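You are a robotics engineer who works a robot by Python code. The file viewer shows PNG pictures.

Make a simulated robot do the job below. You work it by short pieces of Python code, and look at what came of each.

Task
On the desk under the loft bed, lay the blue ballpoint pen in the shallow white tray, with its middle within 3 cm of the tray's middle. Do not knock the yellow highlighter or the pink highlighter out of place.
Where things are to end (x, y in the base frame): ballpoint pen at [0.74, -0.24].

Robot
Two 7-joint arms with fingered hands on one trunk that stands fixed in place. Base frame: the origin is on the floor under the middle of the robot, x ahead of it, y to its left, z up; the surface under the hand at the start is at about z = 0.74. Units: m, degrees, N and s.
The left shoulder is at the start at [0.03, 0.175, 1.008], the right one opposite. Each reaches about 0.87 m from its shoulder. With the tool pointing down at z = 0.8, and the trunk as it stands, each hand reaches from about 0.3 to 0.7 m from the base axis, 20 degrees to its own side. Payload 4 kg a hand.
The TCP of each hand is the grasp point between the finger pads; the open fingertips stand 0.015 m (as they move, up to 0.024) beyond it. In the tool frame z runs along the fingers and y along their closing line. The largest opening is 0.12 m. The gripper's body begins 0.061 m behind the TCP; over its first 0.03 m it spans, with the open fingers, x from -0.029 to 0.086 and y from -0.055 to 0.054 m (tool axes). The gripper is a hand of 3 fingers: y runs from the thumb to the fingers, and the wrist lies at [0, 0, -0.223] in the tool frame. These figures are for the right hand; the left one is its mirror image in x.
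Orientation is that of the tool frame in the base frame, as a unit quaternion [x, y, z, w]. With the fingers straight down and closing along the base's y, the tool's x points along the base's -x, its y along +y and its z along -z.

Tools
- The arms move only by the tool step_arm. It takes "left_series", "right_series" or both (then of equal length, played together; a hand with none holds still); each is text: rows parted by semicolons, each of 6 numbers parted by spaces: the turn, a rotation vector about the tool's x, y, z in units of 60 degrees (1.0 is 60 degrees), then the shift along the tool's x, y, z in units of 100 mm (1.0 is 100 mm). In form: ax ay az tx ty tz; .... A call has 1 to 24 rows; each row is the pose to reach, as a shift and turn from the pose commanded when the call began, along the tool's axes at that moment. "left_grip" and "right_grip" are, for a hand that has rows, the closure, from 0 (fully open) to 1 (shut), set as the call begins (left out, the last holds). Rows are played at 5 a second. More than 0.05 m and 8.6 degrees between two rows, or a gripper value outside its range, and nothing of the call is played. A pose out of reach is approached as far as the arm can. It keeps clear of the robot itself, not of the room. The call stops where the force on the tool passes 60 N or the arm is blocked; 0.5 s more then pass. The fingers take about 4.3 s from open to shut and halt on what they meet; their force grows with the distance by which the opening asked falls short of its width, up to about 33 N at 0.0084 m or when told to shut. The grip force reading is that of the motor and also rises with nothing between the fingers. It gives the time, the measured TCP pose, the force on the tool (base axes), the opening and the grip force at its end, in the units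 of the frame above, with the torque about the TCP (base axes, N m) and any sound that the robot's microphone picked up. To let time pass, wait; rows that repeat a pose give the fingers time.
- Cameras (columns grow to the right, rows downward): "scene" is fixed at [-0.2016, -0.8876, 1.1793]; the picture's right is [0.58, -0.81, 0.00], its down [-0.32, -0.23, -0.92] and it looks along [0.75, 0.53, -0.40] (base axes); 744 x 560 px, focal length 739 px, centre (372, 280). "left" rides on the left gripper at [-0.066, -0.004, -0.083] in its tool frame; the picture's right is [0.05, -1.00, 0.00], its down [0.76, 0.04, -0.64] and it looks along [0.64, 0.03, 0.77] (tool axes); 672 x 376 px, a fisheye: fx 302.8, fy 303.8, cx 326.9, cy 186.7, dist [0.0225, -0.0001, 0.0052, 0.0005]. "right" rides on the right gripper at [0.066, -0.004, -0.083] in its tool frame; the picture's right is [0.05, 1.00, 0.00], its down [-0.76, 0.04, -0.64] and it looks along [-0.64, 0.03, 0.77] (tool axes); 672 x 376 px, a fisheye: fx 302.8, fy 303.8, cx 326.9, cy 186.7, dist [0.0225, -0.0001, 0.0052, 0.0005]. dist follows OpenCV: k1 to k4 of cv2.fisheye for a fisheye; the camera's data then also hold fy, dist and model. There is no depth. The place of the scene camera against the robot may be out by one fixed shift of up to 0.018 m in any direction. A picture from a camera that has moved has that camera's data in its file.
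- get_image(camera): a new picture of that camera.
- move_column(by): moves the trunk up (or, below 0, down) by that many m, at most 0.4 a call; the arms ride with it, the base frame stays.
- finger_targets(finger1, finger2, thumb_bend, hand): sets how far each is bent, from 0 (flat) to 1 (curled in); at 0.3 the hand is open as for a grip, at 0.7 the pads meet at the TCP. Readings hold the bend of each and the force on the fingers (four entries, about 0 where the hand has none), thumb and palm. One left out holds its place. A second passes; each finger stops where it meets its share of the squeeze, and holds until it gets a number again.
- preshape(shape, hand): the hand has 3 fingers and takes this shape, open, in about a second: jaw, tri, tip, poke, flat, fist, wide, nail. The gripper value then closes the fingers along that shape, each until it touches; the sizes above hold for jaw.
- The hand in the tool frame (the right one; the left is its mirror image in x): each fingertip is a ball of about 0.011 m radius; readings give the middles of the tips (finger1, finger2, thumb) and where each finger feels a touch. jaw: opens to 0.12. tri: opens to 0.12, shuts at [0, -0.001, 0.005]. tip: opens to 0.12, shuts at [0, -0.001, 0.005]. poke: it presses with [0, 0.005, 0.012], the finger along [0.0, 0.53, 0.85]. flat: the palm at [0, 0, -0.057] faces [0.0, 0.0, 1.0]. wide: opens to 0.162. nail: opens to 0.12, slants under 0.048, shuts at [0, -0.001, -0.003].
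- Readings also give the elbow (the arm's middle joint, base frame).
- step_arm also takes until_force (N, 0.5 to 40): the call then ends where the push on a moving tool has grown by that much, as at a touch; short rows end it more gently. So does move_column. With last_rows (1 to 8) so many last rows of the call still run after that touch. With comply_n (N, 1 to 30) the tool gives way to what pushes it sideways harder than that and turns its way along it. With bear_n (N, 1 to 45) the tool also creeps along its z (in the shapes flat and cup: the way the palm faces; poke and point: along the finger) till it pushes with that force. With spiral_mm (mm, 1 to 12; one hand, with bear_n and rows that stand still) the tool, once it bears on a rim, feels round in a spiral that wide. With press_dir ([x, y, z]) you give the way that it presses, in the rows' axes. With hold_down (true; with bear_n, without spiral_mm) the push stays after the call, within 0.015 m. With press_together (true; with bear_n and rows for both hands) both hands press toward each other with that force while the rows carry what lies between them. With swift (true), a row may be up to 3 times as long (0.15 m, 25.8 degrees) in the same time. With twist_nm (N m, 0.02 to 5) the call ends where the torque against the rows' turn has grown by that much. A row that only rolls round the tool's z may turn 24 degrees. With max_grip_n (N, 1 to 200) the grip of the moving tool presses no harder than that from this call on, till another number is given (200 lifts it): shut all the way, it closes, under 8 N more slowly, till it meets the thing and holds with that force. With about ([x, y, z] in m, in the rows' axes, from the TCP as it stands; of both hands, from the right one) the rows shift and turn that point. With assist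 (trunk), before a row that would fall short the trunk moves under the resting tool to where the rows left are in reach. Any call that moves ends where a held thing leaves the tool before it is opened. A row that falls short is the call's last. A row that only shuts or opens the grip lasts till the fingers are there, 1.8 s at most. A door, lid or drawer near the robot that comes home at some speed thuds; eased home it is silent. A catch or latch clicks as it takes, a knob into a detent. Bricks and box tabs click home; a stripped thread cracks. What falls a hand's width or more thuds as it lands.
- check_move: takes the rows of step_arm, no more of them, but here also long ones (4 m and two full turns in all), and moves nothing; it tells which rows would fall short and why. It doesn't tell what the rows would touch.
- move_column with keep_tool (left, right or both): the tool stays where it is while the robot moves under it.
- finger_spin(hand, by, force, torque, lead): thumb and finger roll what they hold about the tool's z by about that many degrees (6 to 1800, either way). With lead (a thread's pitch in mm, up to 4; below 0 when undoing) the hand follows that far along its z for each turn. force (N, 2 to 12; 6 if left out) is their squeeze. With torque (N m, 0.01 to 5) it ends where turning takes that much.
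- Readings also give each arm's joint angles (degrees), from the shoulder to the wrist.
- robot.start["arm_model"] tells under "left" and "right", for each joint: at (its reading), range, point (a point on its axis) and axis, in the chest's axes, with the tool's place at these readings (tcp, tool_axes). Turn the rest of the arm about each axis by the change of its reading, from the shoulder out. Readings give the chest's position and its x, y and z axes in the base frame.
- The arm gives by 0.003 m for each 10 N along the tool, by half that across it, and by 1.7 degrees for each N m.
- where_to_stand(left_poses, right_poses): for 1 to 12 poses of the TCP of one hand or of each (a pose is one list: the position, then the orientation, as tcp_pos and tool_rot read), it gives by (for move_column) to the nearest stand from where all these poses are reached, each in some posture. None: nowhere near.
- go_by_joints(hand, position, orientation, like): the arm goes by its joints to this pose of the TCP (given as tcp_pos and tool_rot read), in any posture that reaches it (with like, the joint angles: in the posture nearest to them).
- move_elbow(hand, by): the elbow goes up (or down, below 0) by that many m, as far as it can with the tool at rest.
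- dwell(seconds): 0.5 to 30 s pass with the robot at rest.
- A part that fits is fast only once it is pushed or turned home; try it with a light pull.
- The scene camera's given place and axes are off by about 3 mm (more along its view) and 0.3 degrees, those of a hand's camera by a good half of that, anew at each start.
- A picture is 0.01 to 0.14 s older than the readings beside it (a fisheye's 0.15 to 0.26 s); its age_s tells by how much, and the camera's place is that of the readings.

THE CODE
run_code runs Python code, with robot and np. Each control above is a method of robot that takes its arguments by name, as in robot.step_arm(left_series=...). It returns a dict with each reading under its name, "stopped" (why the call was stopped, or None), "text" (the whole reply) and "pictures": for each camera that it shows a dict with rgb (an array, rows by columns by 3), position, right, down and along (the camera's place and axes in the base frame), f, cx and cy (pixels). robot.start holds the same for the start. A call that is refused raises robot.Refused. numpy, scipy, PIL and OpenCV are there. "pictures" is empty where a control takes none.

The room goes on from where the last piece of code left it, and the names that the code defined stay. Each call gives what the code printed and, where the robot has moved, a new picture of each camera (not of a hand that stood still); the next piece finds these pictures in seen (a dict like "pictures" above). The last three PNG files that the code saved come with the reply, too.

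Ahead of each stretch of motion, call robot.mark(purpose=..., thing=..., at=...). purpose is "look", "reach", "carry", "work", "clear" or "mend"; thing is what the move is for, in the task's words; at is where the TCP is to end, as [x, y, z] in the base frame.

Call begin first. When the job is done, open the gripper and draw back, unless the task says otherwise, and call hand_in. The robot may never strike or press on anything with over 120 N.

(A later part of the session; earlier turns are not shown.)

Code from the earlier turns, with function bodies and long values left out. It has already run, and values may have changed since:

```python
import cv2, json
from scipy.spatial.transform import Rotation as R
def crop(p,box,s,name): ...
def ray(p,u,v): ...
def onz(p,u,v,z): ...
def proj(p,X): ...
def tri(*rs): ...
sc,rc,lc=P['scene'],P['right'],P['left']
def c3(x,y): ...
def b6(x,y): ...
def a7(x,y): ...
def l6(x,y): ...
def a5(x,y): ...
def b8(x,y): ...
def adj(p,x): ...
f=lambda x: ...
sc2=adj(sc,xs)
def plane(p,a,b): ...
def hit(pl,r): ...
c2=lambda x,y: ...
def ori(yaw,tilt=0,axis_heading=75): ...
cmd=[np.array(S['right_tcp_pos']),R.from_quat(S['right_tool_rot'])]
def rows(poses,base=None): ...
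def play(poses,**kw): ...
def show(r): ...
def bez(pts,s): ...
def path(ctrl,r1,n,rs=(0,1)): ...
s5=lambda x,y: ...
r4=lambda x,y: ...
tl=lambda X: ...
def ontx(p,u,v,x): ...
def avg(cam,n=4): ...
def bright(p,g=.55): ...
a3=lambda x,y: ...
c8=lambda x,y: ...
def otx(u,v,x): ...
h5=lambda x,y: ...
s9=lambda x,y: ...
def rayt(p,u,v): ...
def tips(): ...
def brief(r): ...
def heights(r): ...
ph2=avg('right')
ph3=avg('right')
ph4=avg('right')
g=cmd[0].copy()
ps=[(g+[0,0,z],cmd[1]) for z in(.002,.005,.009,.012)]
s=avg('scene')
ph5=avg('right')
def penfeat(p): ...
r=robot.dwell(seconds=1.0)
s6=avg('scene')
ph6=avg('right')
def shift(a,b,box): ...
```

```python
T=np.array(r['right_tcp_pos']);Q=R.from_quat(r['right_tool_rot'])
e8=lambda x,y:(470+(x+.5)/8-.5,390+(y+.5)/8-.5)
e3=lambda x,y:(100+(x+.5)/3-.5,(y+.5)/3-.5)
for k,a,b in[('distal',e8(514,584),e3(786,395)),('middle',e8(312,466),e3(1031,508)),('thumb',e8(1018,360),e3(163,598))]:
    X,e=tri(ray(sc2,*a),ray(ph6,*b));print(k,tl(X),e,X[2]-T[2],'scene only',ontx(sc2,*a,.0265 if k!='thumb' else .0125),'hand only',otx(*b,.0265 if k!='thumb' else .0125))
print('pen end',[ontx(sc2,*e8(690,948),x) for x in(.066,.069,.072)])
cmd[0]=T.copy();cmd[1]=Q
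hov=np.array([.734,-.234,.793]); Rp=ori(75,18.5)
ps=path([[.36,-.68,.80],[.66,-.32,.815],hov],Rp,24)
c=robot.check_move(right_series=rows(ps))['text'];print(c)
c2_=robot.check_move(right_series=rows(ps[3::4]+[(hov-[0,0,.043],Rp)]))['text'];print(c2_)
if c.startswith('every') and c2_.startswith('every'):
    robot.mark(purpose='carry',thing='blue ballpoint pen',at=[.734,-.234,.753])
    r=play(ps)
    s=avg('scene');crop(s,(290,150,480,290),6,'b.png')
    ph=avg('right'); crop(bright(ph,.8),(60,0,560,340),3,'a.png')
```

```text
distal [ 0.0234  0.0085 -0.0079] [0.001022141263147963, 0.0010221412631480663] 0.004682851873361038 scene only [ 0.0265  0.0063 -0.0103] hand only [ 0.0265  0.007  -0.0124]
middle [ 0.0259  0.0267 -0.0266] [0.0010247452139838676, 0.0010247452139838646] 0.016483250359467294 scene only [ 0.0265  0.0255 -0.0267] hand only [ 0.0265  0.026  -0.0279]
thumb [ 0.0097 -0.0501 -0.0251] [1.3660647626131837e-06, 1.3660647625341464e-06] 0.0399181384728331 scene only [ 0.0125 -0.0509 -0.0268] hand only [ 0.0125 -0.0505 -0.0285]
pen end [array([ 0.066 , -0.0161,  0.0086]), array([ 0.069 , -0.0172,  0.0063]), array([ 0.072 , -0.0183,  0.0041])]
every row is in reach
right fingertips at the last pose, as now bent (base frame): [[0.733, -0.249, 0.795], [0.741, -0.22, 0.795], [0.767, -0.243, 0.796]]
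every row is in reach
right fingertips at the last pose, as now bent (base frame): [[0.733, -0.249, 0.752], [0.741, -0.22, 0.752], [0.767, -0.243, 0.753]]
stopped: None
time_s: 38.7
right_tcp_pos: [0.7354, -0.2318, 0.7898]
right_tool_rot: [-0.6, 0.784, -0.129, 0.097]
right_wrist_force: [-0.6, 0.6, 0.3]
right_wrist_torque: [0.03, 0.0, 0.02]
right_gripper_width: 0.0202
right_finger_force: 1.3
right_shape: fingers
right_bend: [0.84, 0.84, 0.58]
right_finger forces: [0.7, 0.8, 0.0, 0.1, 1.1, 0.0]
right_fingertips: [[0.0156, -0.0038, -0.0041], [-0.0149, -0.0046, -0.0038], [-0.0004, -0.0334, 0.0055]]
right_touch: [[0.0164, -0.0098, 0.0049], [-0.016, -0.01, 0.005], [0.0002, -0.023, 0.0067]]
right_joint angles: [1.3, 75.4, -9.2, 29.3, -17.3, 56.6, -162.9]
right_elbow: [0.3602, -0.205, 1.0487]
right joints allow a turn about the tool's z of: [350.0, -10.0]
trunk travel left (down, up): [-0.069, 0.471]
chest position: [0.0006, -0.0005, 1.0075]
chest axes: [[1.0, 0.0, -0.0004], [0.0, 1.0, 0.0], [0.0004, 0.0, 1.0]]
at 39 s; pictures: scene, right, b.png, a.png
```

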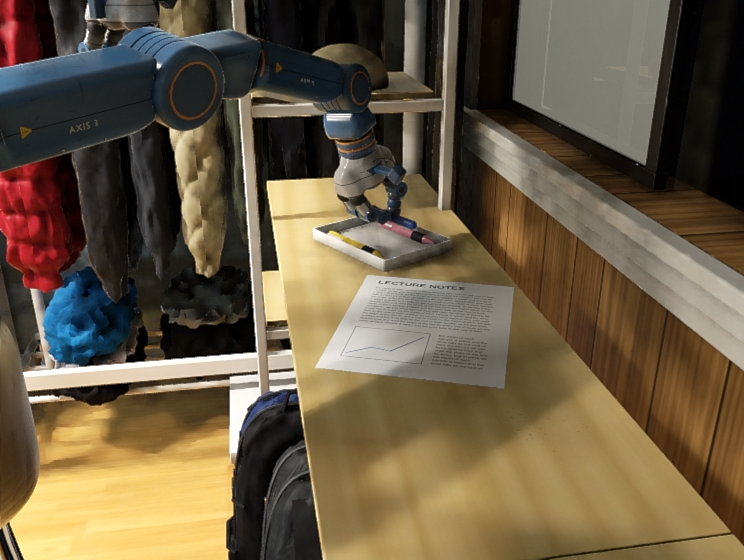

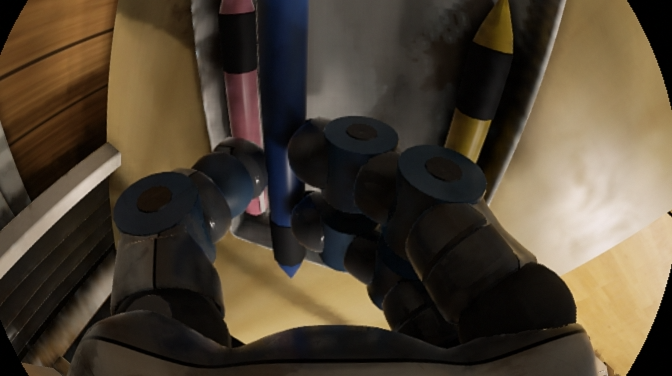

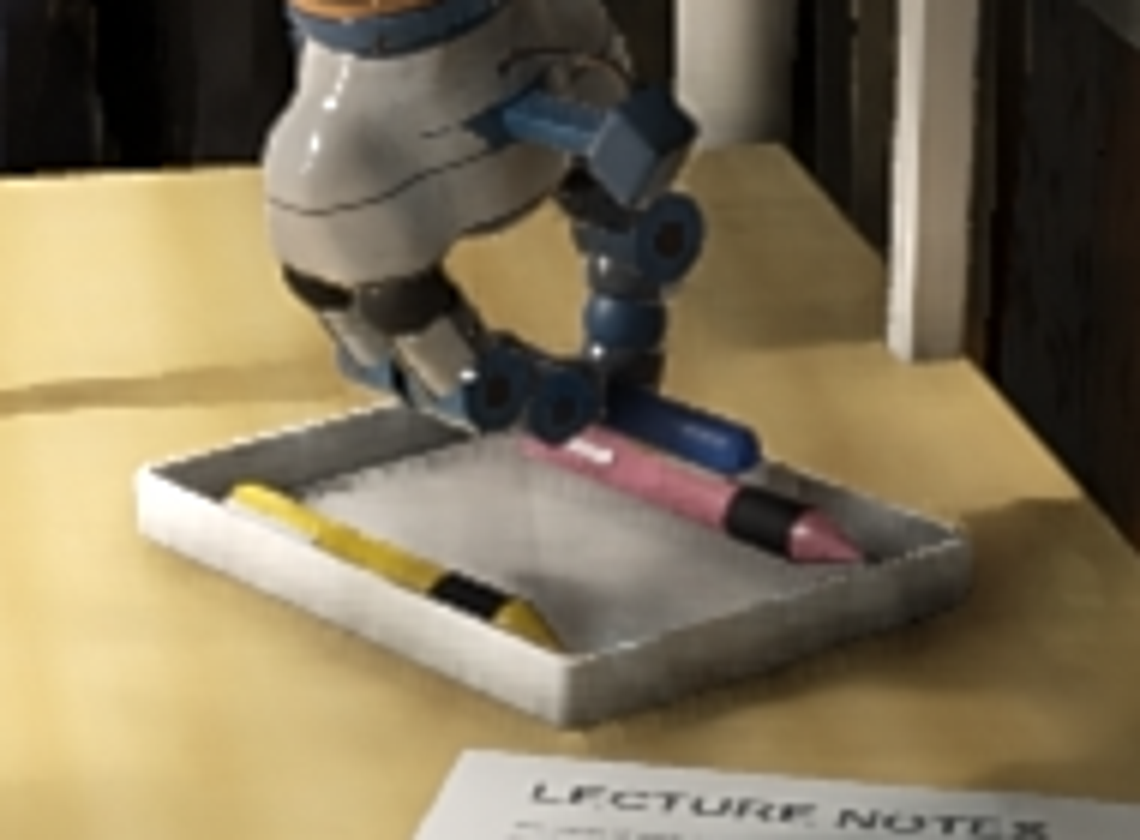

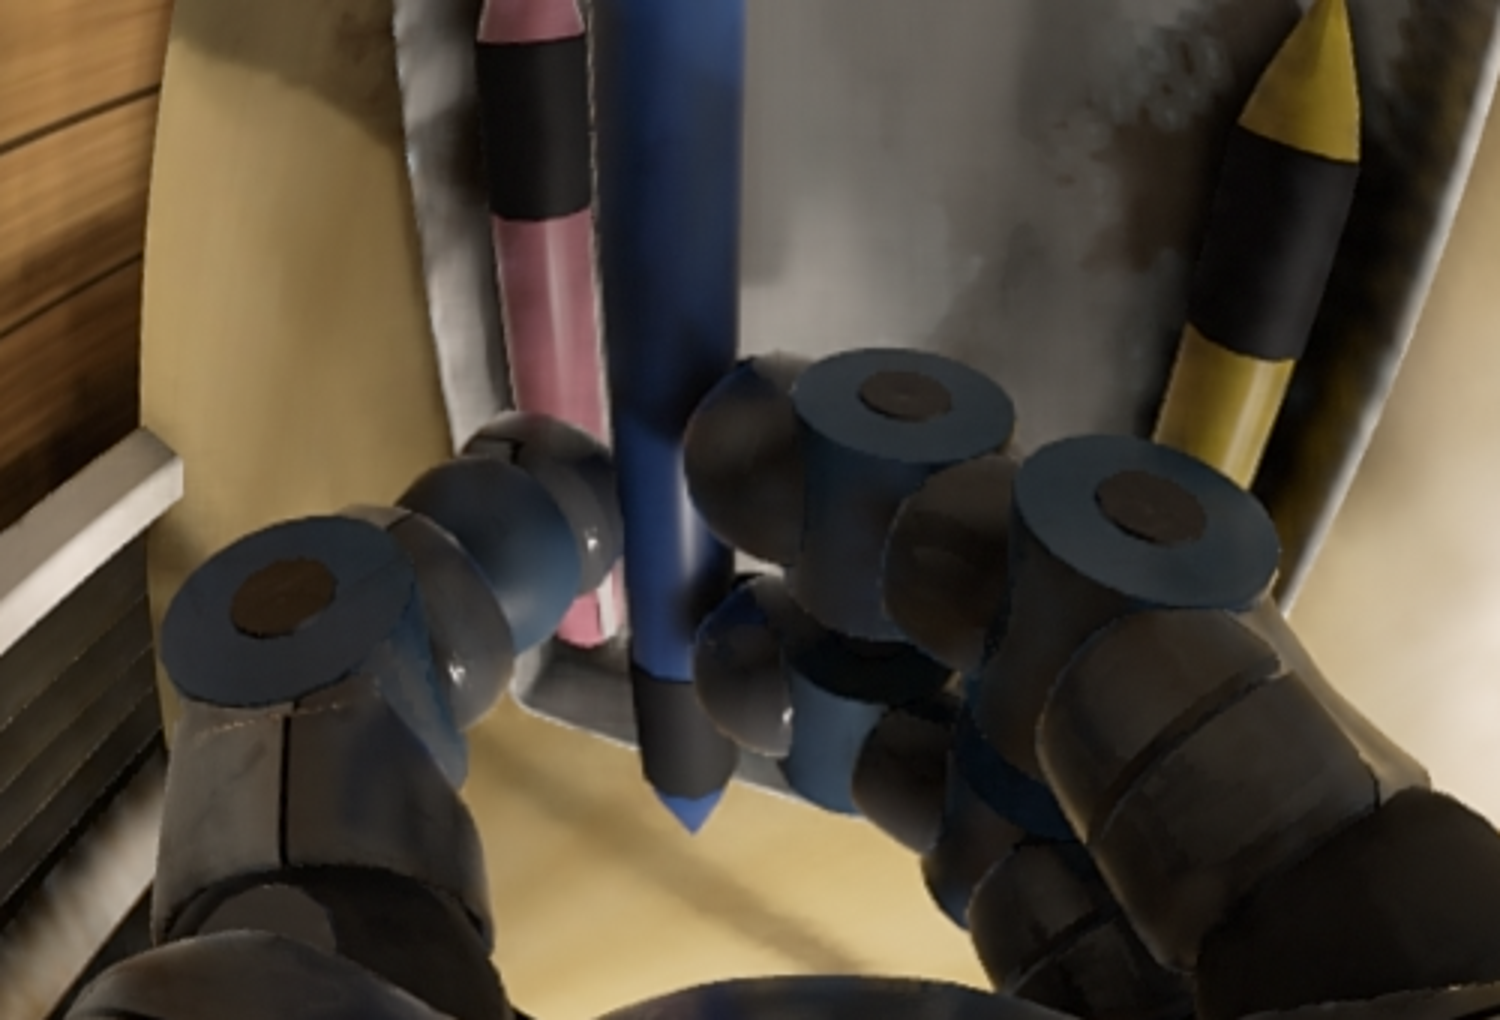

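```python
T=np.array(r['right_tcp_pos']);Q=R.from_quat(r['right_tool_rot'])
f6=lambda x,y:(290+(x+.5)/6-.5,150+(y+.5)/6-.5)
f3=lambda x,y:(60+(x+.5)/3-.5,(y+.5)/3-.5)
C=np.array([.7435,-.2347,0]);a_=np.radians(75);el=np.array([np.cos(a_),np.sin(a_),0]);en=np.array([np.sin(a_),-np.cos(a_),0])
tr=lambda X:np.array([(X-C)@en,(X-C)@el,X[2]])
print('cam in tool',tl(ph['position']))
X,e=tri(ray(sc2,*f6(527,370)),ray(ph,*f3(517,703)));print('far corner',tr(X),e)
X,e=tri(ray(sc2,*f6(522,425)),ray(ph,*f3(586,635)));print('pink end',tr(X),e)
for z in(.750,.752):
  print(z)
  for k,a,b in[('pink',(493,215),(592,208)),('pink',(512,400),(606,400)),('yel',(1187,325),(1294,362)),('yel',(1156,430),(1256,475))]:
    o,d1=ray(ph,*f3(*a));o,d2=ray(ph,*f3(*b));d=(d1+d2)/2;X=o+d*(z-o[2])/d[2]
    print(k,tr(X),np.linalg.norm(d1-d2)*np.linalg.norm(X-o))
print('rims',[tr(onz(ph,*f3(*q),.7605)) for q in[(395,20),(450,440),(1490,60),(1290,605),(630,745),(800,800)]])
for k,v in[('tcp',[0,0,0]),('pen',[0,-.0165,.007]),('pen end',[.069,-.0172,.007]),('pen tip',[-.073,-.016,.007]),('distal',[0,.008,-.009]),('middle',[0,.0262,-.0267]),('thumb',[0,-.0334,.005])]:print(k,tr(T+Q.apply(v)))
```

```text
cam in tool [ 0.0676 -0.0034 -0.0837]
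far corner [0.0619 0.0831 0.7661] [0.0013648946705048606, 0.0013648946705046689]
pink end [0.0475 0.0672 0.7557] [0.0004739095456196712, 0.0004739095456196696]
0.75
pink [ 0.0502 -0.0205  0.75  ] 0.016128647933341157
pink [0.0504 0.0151 0.75  ] 0.017117342731309788
yel [-0.0576 -0.0201  0.75  ] 0.015779916238219685
yel [-0.0578 -0.0021  0.75  ] 0.016351831839384188
0.752
pink [ 0.0488 -0.0213  0.752 ] 0.01586073019358466
pink [0.049  0.0137 0.752 ] 0.01683300148992591
yel [-0.0572 -0.0208  0.752 ] 0.015517791383764213
yel [-0.0574 -0.0031  0.752 ] 0.016080206725773157
rims [array([ 0.0678, -0.0537,  0.7605]), array([0.0689, 0.0215, 0.7605]), array([-0.0751, -0.0666,  0.7605]), array([-0.0762,  0.0133,  0.7605]), array([0.0369, 0.0942, 0.7605]), array([-0.0034,  0.0943,  0.7605])]
tcp [-0.0086  0.0007  0.7898]
pen [0.0093 0.0006 0.7884]
pen end [ 0.0098 -0.0684  0.7888]
pen tip [0.009  0.0736 0.7881]
distal [-0.019   0.0008  0.7958]
middle [-0.0419  0.0009  0.8068]
thumb [0.0247 0.0006 0.7957]
at 39 s; pictures: none, as the robot has not moved
```

```python
robot.mark(purpose='carry',thing='blue ballpoint pen',at=[.733,-.234,.751])
g=cmd[0]-.002*en-.002*el+[0,0,-.032]
r=play(path([g],Rp,6))
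def where(r):
    T=np.array(r['right_tcp_pos']);Q=R.from_quat(r['right_tool_rot'])
    print({k:tr(T+Q.apply(v)).round(4).tolist() for k,v in[('pen',[0,-.0165,.007]),('middle',[0,.0262,-.0267]),('thumb',[0,-.0334,.005])]})
where(r)
if r['stopped'] is None:
    n=int(round((r['right_tcp_pos'][2]-.7485)/.0012))
    r=play([(g-[0,0,.0012*i],Rp) for i in range(1,n+1)],until_force=2);where(r)
s=avg('scene');crop(s,(290,150,480,290),6,'b.png')
ph=avg('right'); crop(bright(ph,.7),(60,0,600,340),3,'a.png')
```

```text
stopped: None
time_s: 40.5
right_tcp_pos: [0.7323, -0.2349, 0.7588]
right_tool_rot: [-0.6, 0.784, -0.129, 0.097]
right_wrist_force: [-1.5, 0.1, 0.0]
right_wrist_torque: [-0.02, 0.0, 0.04]
right_gripper_width: 0.0202
right_finger_force: 1.5
right_shape: fingers
right_bend: [0.84, 0.84, 0.58]
right_finger forces: [0.7, 0.8, 0.0, 0.1, 1.1, 0.0]
right_fingertips: [[0.0156, -0.0038, -0.0041], [-0.0149, -0.0046, -0.0038], [-0.0004, -0.0334, 0.0055]]
right_touch: [[0.0162, -0.0093, 0.0048], [-0.0143, -0.0098, 0.0049], [0.0002, -0.023, 0.0063]]
right_joint angles: [2.3, 77.1, -9.3, 31.3, -17.7, 52.7, -162.4]
right_elbow: [0.3624, -0.2056, 1.0387]
right joints allow a turn about the tool's z of: [350.0, -10.0]
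trunk travel left (down, up): [-0.069, 0.471]
chest position: [0.0007, -0.0005, 1.0075]
chest axes: [[1.0, 0.0, -0.0005], [0.0, 1.0, 0.0], [0.0005, 0.0, 1.0]]
{'pen': [0.0071, -0.0031, 0.7574], 'middle': [-0.0441, -0.0029, 0.7758], 'thumb': [0.0225, -0.0032, 0.7647]}
stopped: stopped in row 8 (right hand): the force on the tool changed by as much as was asked; the commanded pose now lies on the row's line, as far along as the tool got
time_s: 42.7
right_tcp_pos: [0.7316, -0.2358, 0.7516]
right_tool_rot: [-0.599, 0.784, -0.129, 0.097]
right_wrist_force: [-0.1, 0.2, 0.4]
right_wrist_torque: [0.01, -0.01, -0.02]
right_gripper_width: 0.0201
right_finger_force: 1.7
right_shape: fingers
right_bend: [0.84, 0.84, 0.58]
right_finger forces: [0.9, 0.9, 0.1, 0.1, 1.5, 0.0]
right_fingertips: [[0.0156, -0.0038, -0.0041], [-0.0149, -0.0046, -0.0038], [-0.0004, -0.0334, 0.0055]]
right_touch: [[0.0152, -0.0104, 0.0052], [-0.0155, -0.0099, 0.005], [0.0002, -0.0229, 0.0067]]
right_joint angles: [2.6, 78.2, -9.2, 30.2, -17.7, 52.7, -162.4]
right_elbow: [0.3624, -0.2045, 1.0321]
right joints allow a turn about the tool's z of: [350.0, -10.0]
trunk travel left (down, up): [-0.07, 0.47]
chest position: [0.0006, -0.0005, 1.0075]
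chest axes: [[1.0, 0.0, -0.0004], [0.0, 1.0, 0.0], [0.0004, 0.0, 1.0]]
stopped in row 8 (right hand): the force on the tool changed by as much as was asked; the commanded pose now lies on the row's line, as far along as the tool got
{'pen': [0.0067, -0.0042, 0.7502], 'middle': [-0.0446, -0.0039, 0.7686], 'thumb': [0.022, -0.0043, 0.7575]}
at 43 s; pictures: scene, right, b.png, a.png
```

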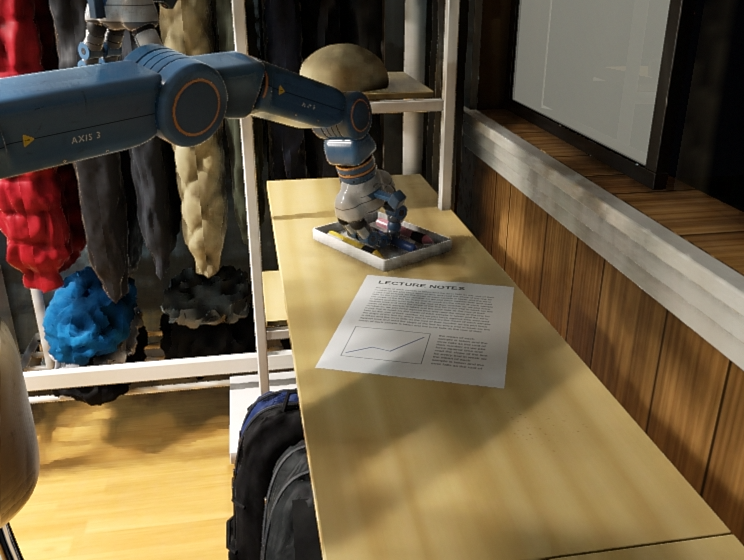

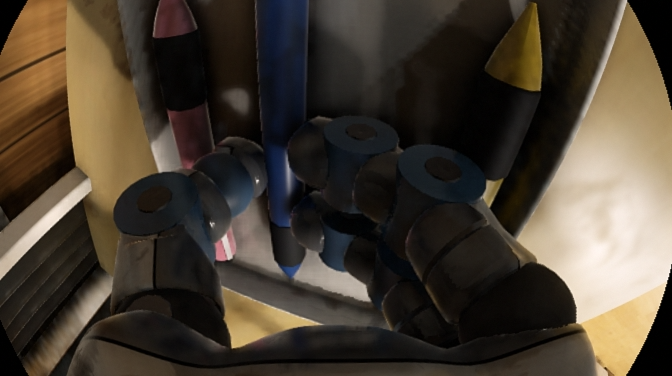

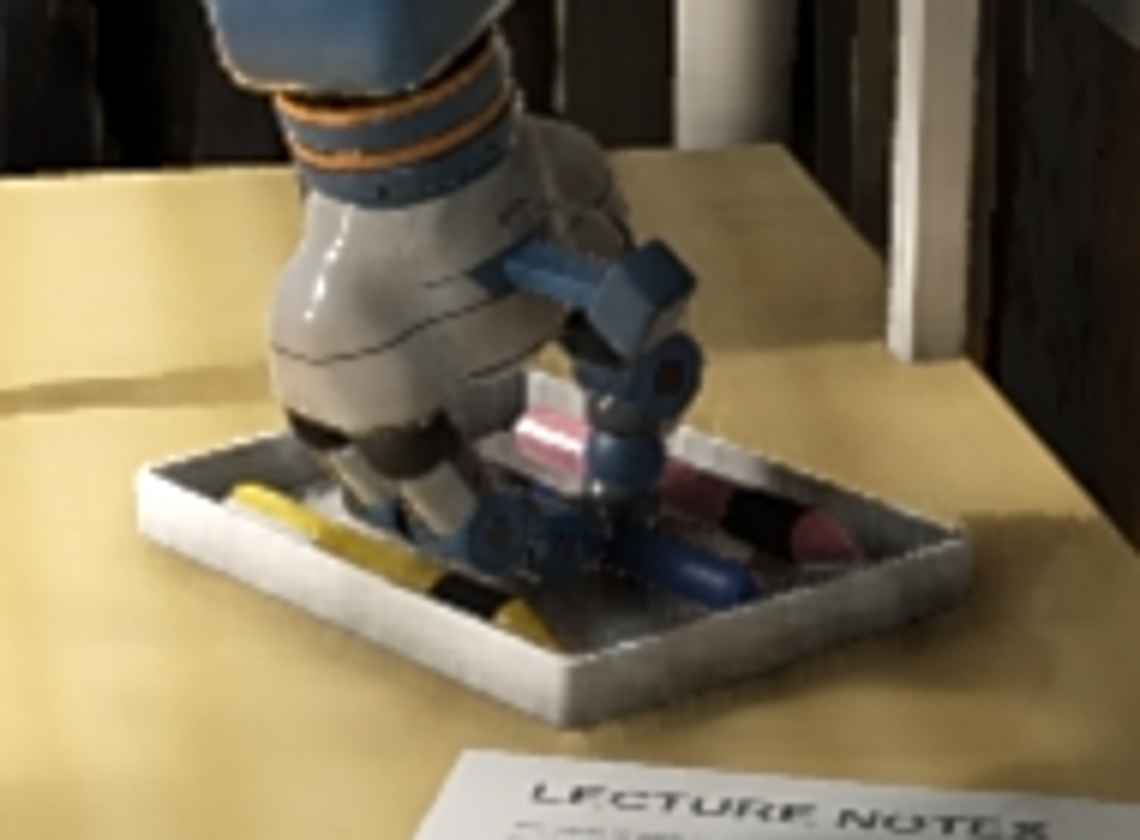

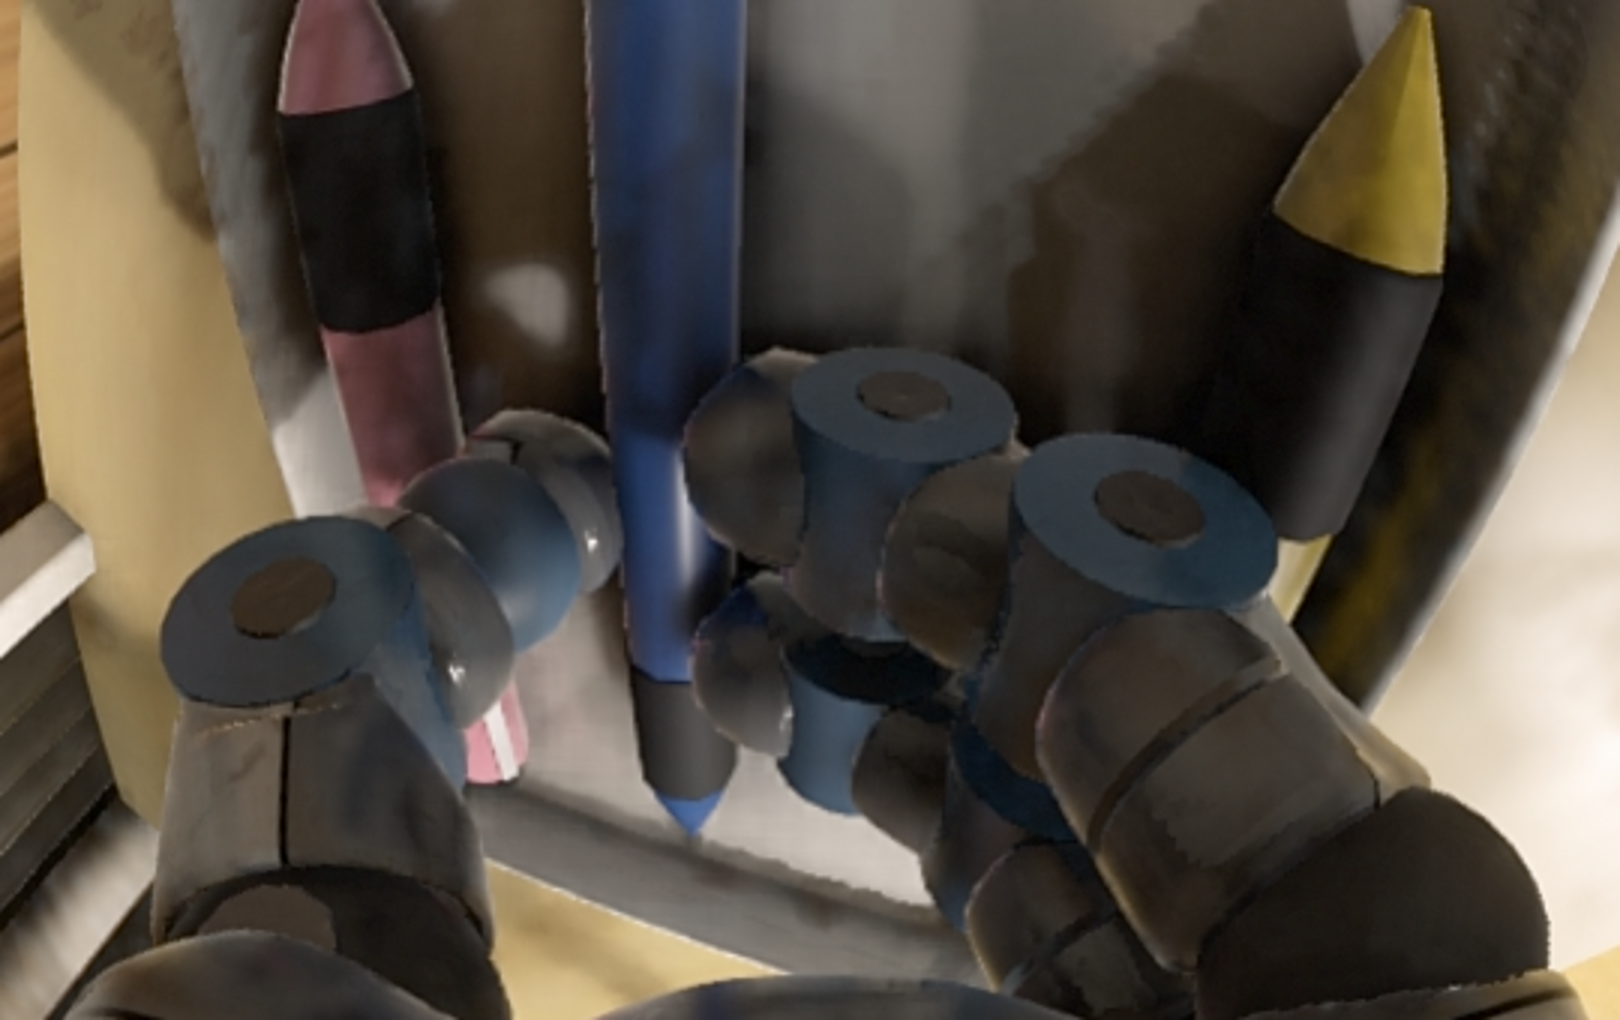

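```python
robot.mark(purpose='clear',thing='blue ballpoint pen',at=[.60,-.28,.90])
r=robot.finger_targets(thumb_bend=.53,hand='right');brief(r);where(r)
ph=avg('right'); crop(bright(ph,.7),(60,0,600,340),3,'a.png')
```

```text
43.9 None [0.731, -0.2352, 0.7526] w 0.0238 F 0.1 [0.84, 0.84, 0.53] [0.0, 0.0, 0.1, 0.0, 0.0, 0.0] 
  tips [[0.0151, -0.0034, -0.0052], [-0.0147, -0.0039, -0.0043], [0.0003, -0.0393, 0.0039]] 
  touch None [-1.1, 0.2, -0.4]
{'pen': [0.0059, -0.0038, 0.7512], 'middle': [-0.0453, -0.0036, 0.7696], 'thumb': [0.0213, -0.0038, 0.7585]}
at 44 s; pictures: scene, right, a.png
```

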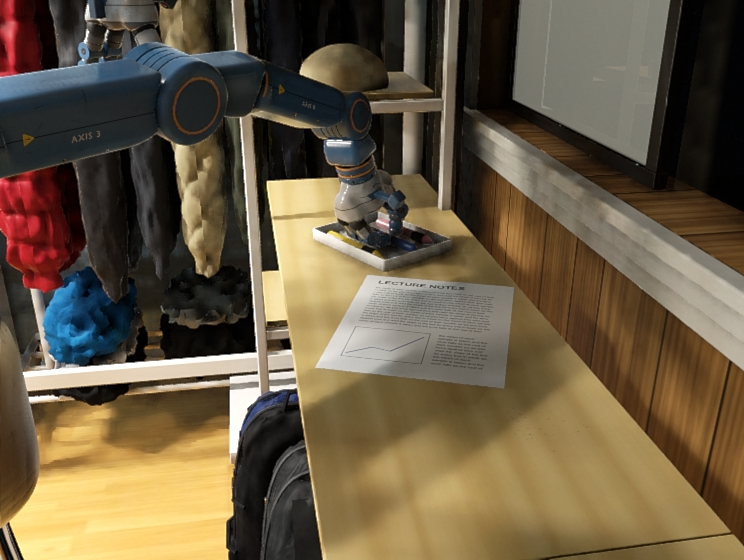

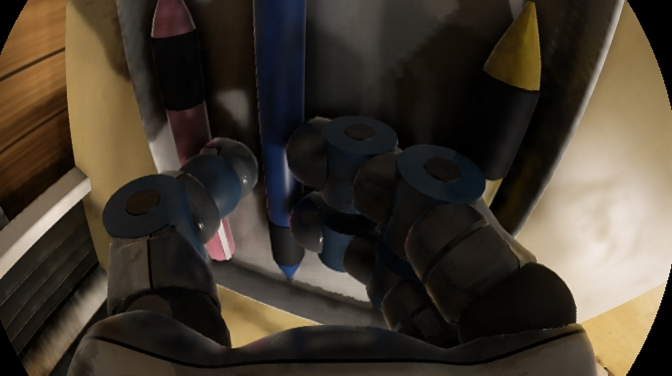

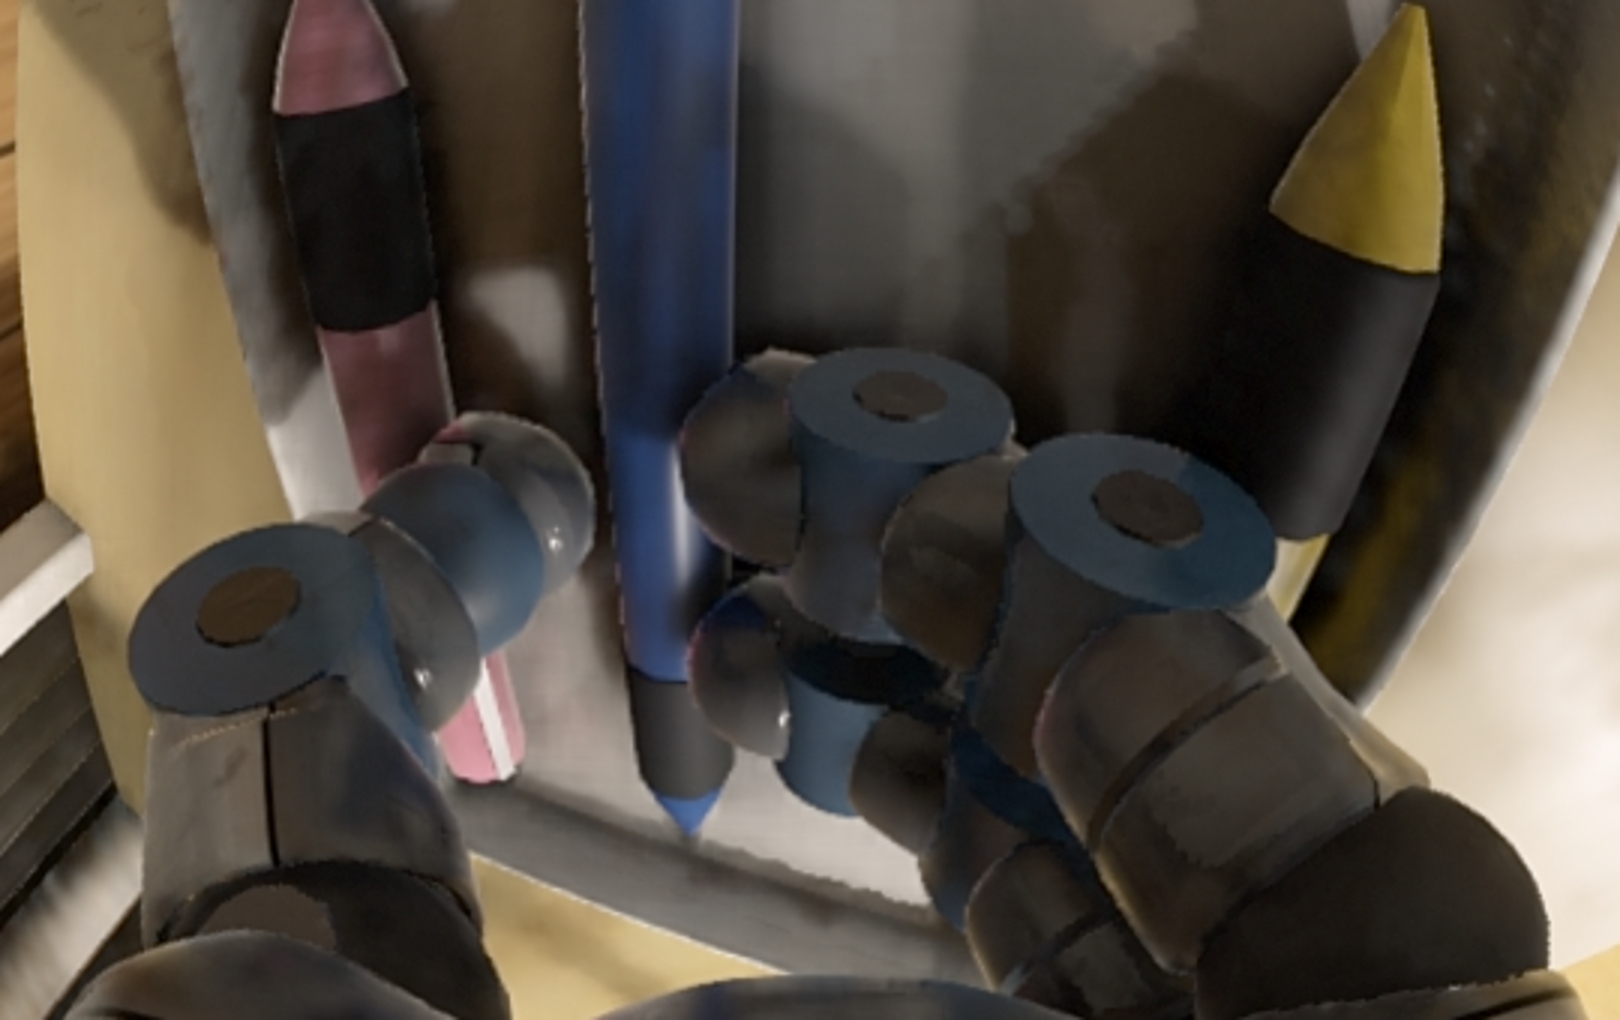

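```python
cmd[0]=np.array(r['right_tcp_pos']);cmd[1]=R.from_quat(r['right_tool_rot'])
up=-cmd[1].apply([0,0,1]);g=cmd[0].copy();Rq=cmd[1]
p1=[(g+up*d,Rq) for d in(.002,.007,.016,.032,.055)]
end=np.array([.60,-.28,.90]);Re=ori(60,6,60)
c=robot.check_move(right_series=rows(p1+[(end,Re)]))['text'];print(c)
if c.startswith('every'):
    r=play(p1)
    if r['stopped'] is None:
        r=play(path([cmd[0]+up*.07,end],Re,15),right_grip=0,max_grip_n=200)
s=avg('scene');crop(s,(290,150,480,290),6,'b.png')
ph=avg('right')
```

```text
every row is in reach
right fingertips at the last pose, as now bent (base frame): [[0.597, -0.295, 0.905], [0.612, -0.269, 0.905], [0.635, -0.299, 0.899]]
stopped: None
time_s: 45.5
right_tcp_pos: [0.7167, -0.2311, 0.8015]
right_tool_rot: [-0.6, 0.784, -0.13, 0.096]
right_wrist_force: [0.2, -0.2, 0.1]
right_wrist_torque: [0.05, -0.01, 0.0]
right_gripper_width: 0.0227
right_finger_force: 0.1
right_shape: fingers
right_bend: [0.84, 0.84, 0.53]
right_finger forces: [0.0, 0.0, 0.1, 0.0, 0.1, 0.1]
right_fingertips: [[0.0151, -0.0034, -0.0052], [-0.0147, -0.0039, -0.0043], [0.0002, -0.038, 0.003]]
right_joint angles: [-0.8, 66.5, -10.0, 46.1, -18.9, 49.3, -159.6]
right_elbow: [0.3495, -0.2088, 1.1029]
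right joints allow a turn about the tool's z of: [340.0, -20.0]
trunk travel left (down, up): [-0.07, 0.47]
chest position: [0.0016, -0.0003, 1.0079]
chest axes: [[1.0, 0.0, -0.0008], [0.0, 1.0, 0.0001], [0.0008, -0.0001, 1.0]]
stopped: None
time_s: 48.8
right_tcp_pos: [0.6022, -0.2785, 0.8996]
right_tool_rot: [-0.501, 0.864, -0.048, 0.024]
right_wrist_force: [-0.1, -0.1, -0.1]
right_wrist_torque: [0.01, 0.02, -0.01]
right_gripper_width: 0.1189
right_finger_force: 0.0
right_shape: nail
right_bend: [0.3, 0.3, 0.28]
right_finger forces: [0.0, 0.0, 0.0, 0.0, 0.0, 0.0]
right_fingertips: [[0.0148, 0.0698, 0.0048], [-0.0156, 0.0712, 0.0053], [0.0, -0.0715, 0.0032]]
right_joint angles: [-1.6, 43.7, -11.9, 68.5, -16.4, 61.2, -150.6]
right_elbow: [0.2848, -0.2501, 1.2101]
right joints allow a turn about the tool's z of: [360.0, -30.0]
trunk travel left (down, up): [-0.07, 0.47]
chest position: [0.0012, -0.0003, 1.0079]
chest axes: [[1.0, 0.0, -0.0004], [0.0, 1.0, 0.0001], [0.0004, -0.0001, 1.0]]
at 49 s; pictures: scene, right, b.png
```

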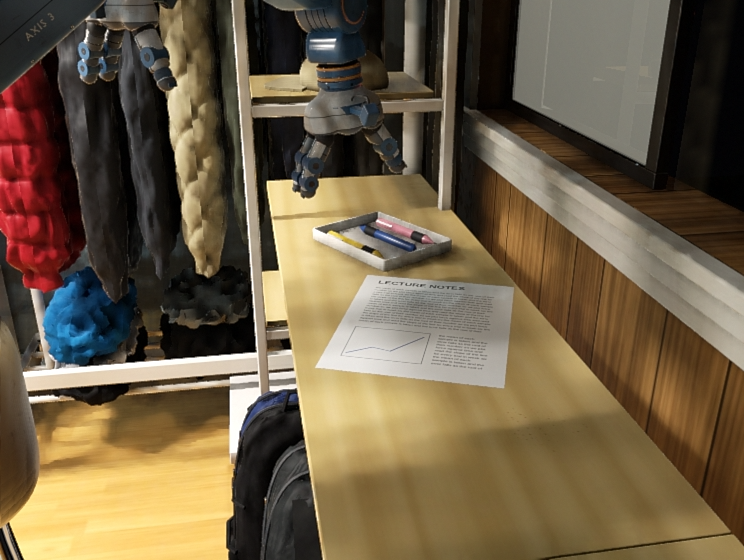

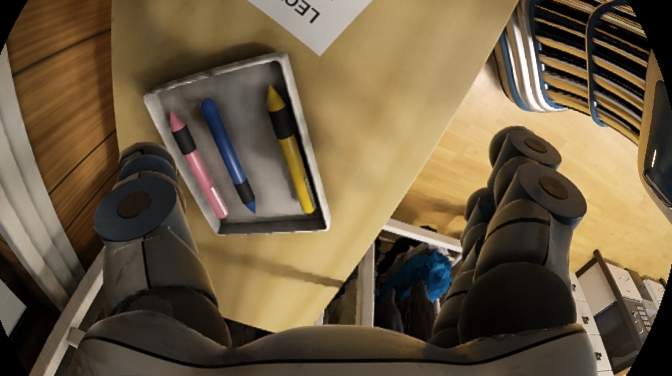

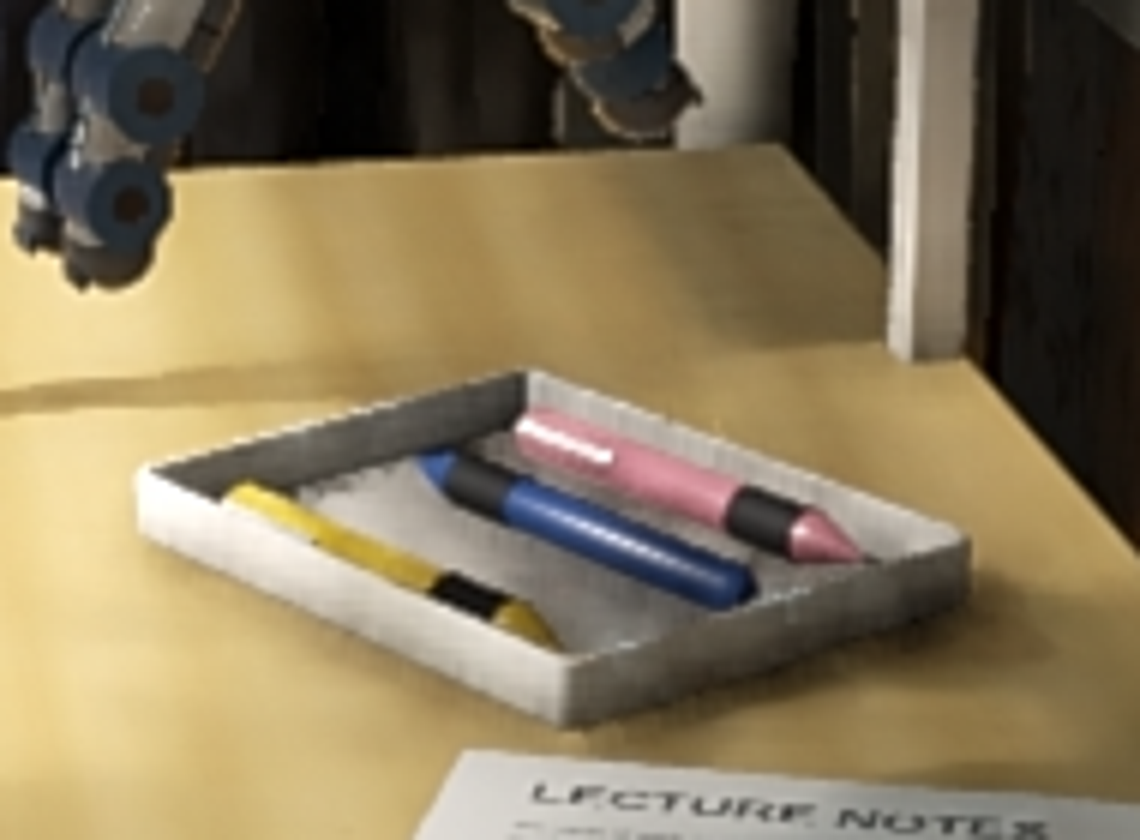

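```python
pen=(onz(sc2,*f6(415,460),.7502)+onz(sc2,*f6(745,587),.7502))/2
tray=np.mean([onz(sc2,*f6(*q),.7605) for q in[(138,470),(527,368),(970,537),(567,665)]],0)
print('scene',pen,tray,np.linalg.norm((pen-tray)[:2]),np.linalg.norm(pen[:2]-[.74,-.24]))
pen=(onz(ph,254.5,213,.7502)+onz(ph,206.5,99,.7502))/2
tray=np.mean([onz(ph,*q,.7605) for q in[(145,95),(286,53),(329,229),(218,234)]],0)
print('hand',pen,tray,np.linalg.norm((pen-tray)[:2]))
print('px shifts (1.5 mm each): yellow',shift(sc,s,(360,243,384,256)),'pink',shift(sc,s,(408,228,436,243)),'tray',shift(sc,s,(375,258,400,273)),'paper',shift(sc,s,(340,320,440,370)))
crop(ph,(130,40,345,250),4,'a.png')
```

```text
scene [ 0.7602 -0.2326  0.7502] [ 0.7443 -0.2338  0.7605] 0.015904620696437097 0.021489338705962046
hand [ 0.7469 -0.2381  0.7502] [ 0.7328 -0.2358  0.7605] 0.014246131185165338
px shifts (1.5 mm each): yellow (array([-0.19, -0.06], dtype=float32), 0.965) pink (array([-0.06,  0.02], dtype=float32), 0.982) tray (array([-0.01,  0.01], dtype=float32), 1.0) paper (array([ 0.02, -0.02], dtype=float32), 0.999)
at 49 s; pictures: a.png
```

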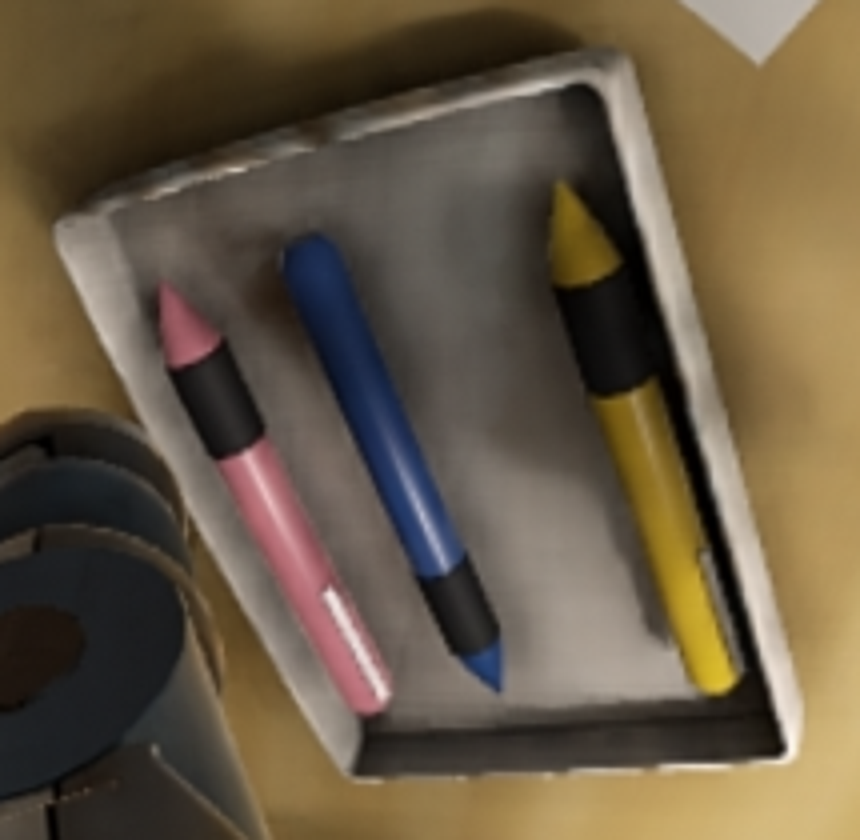

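Request:
hand_in()

```text
Handed in.
```

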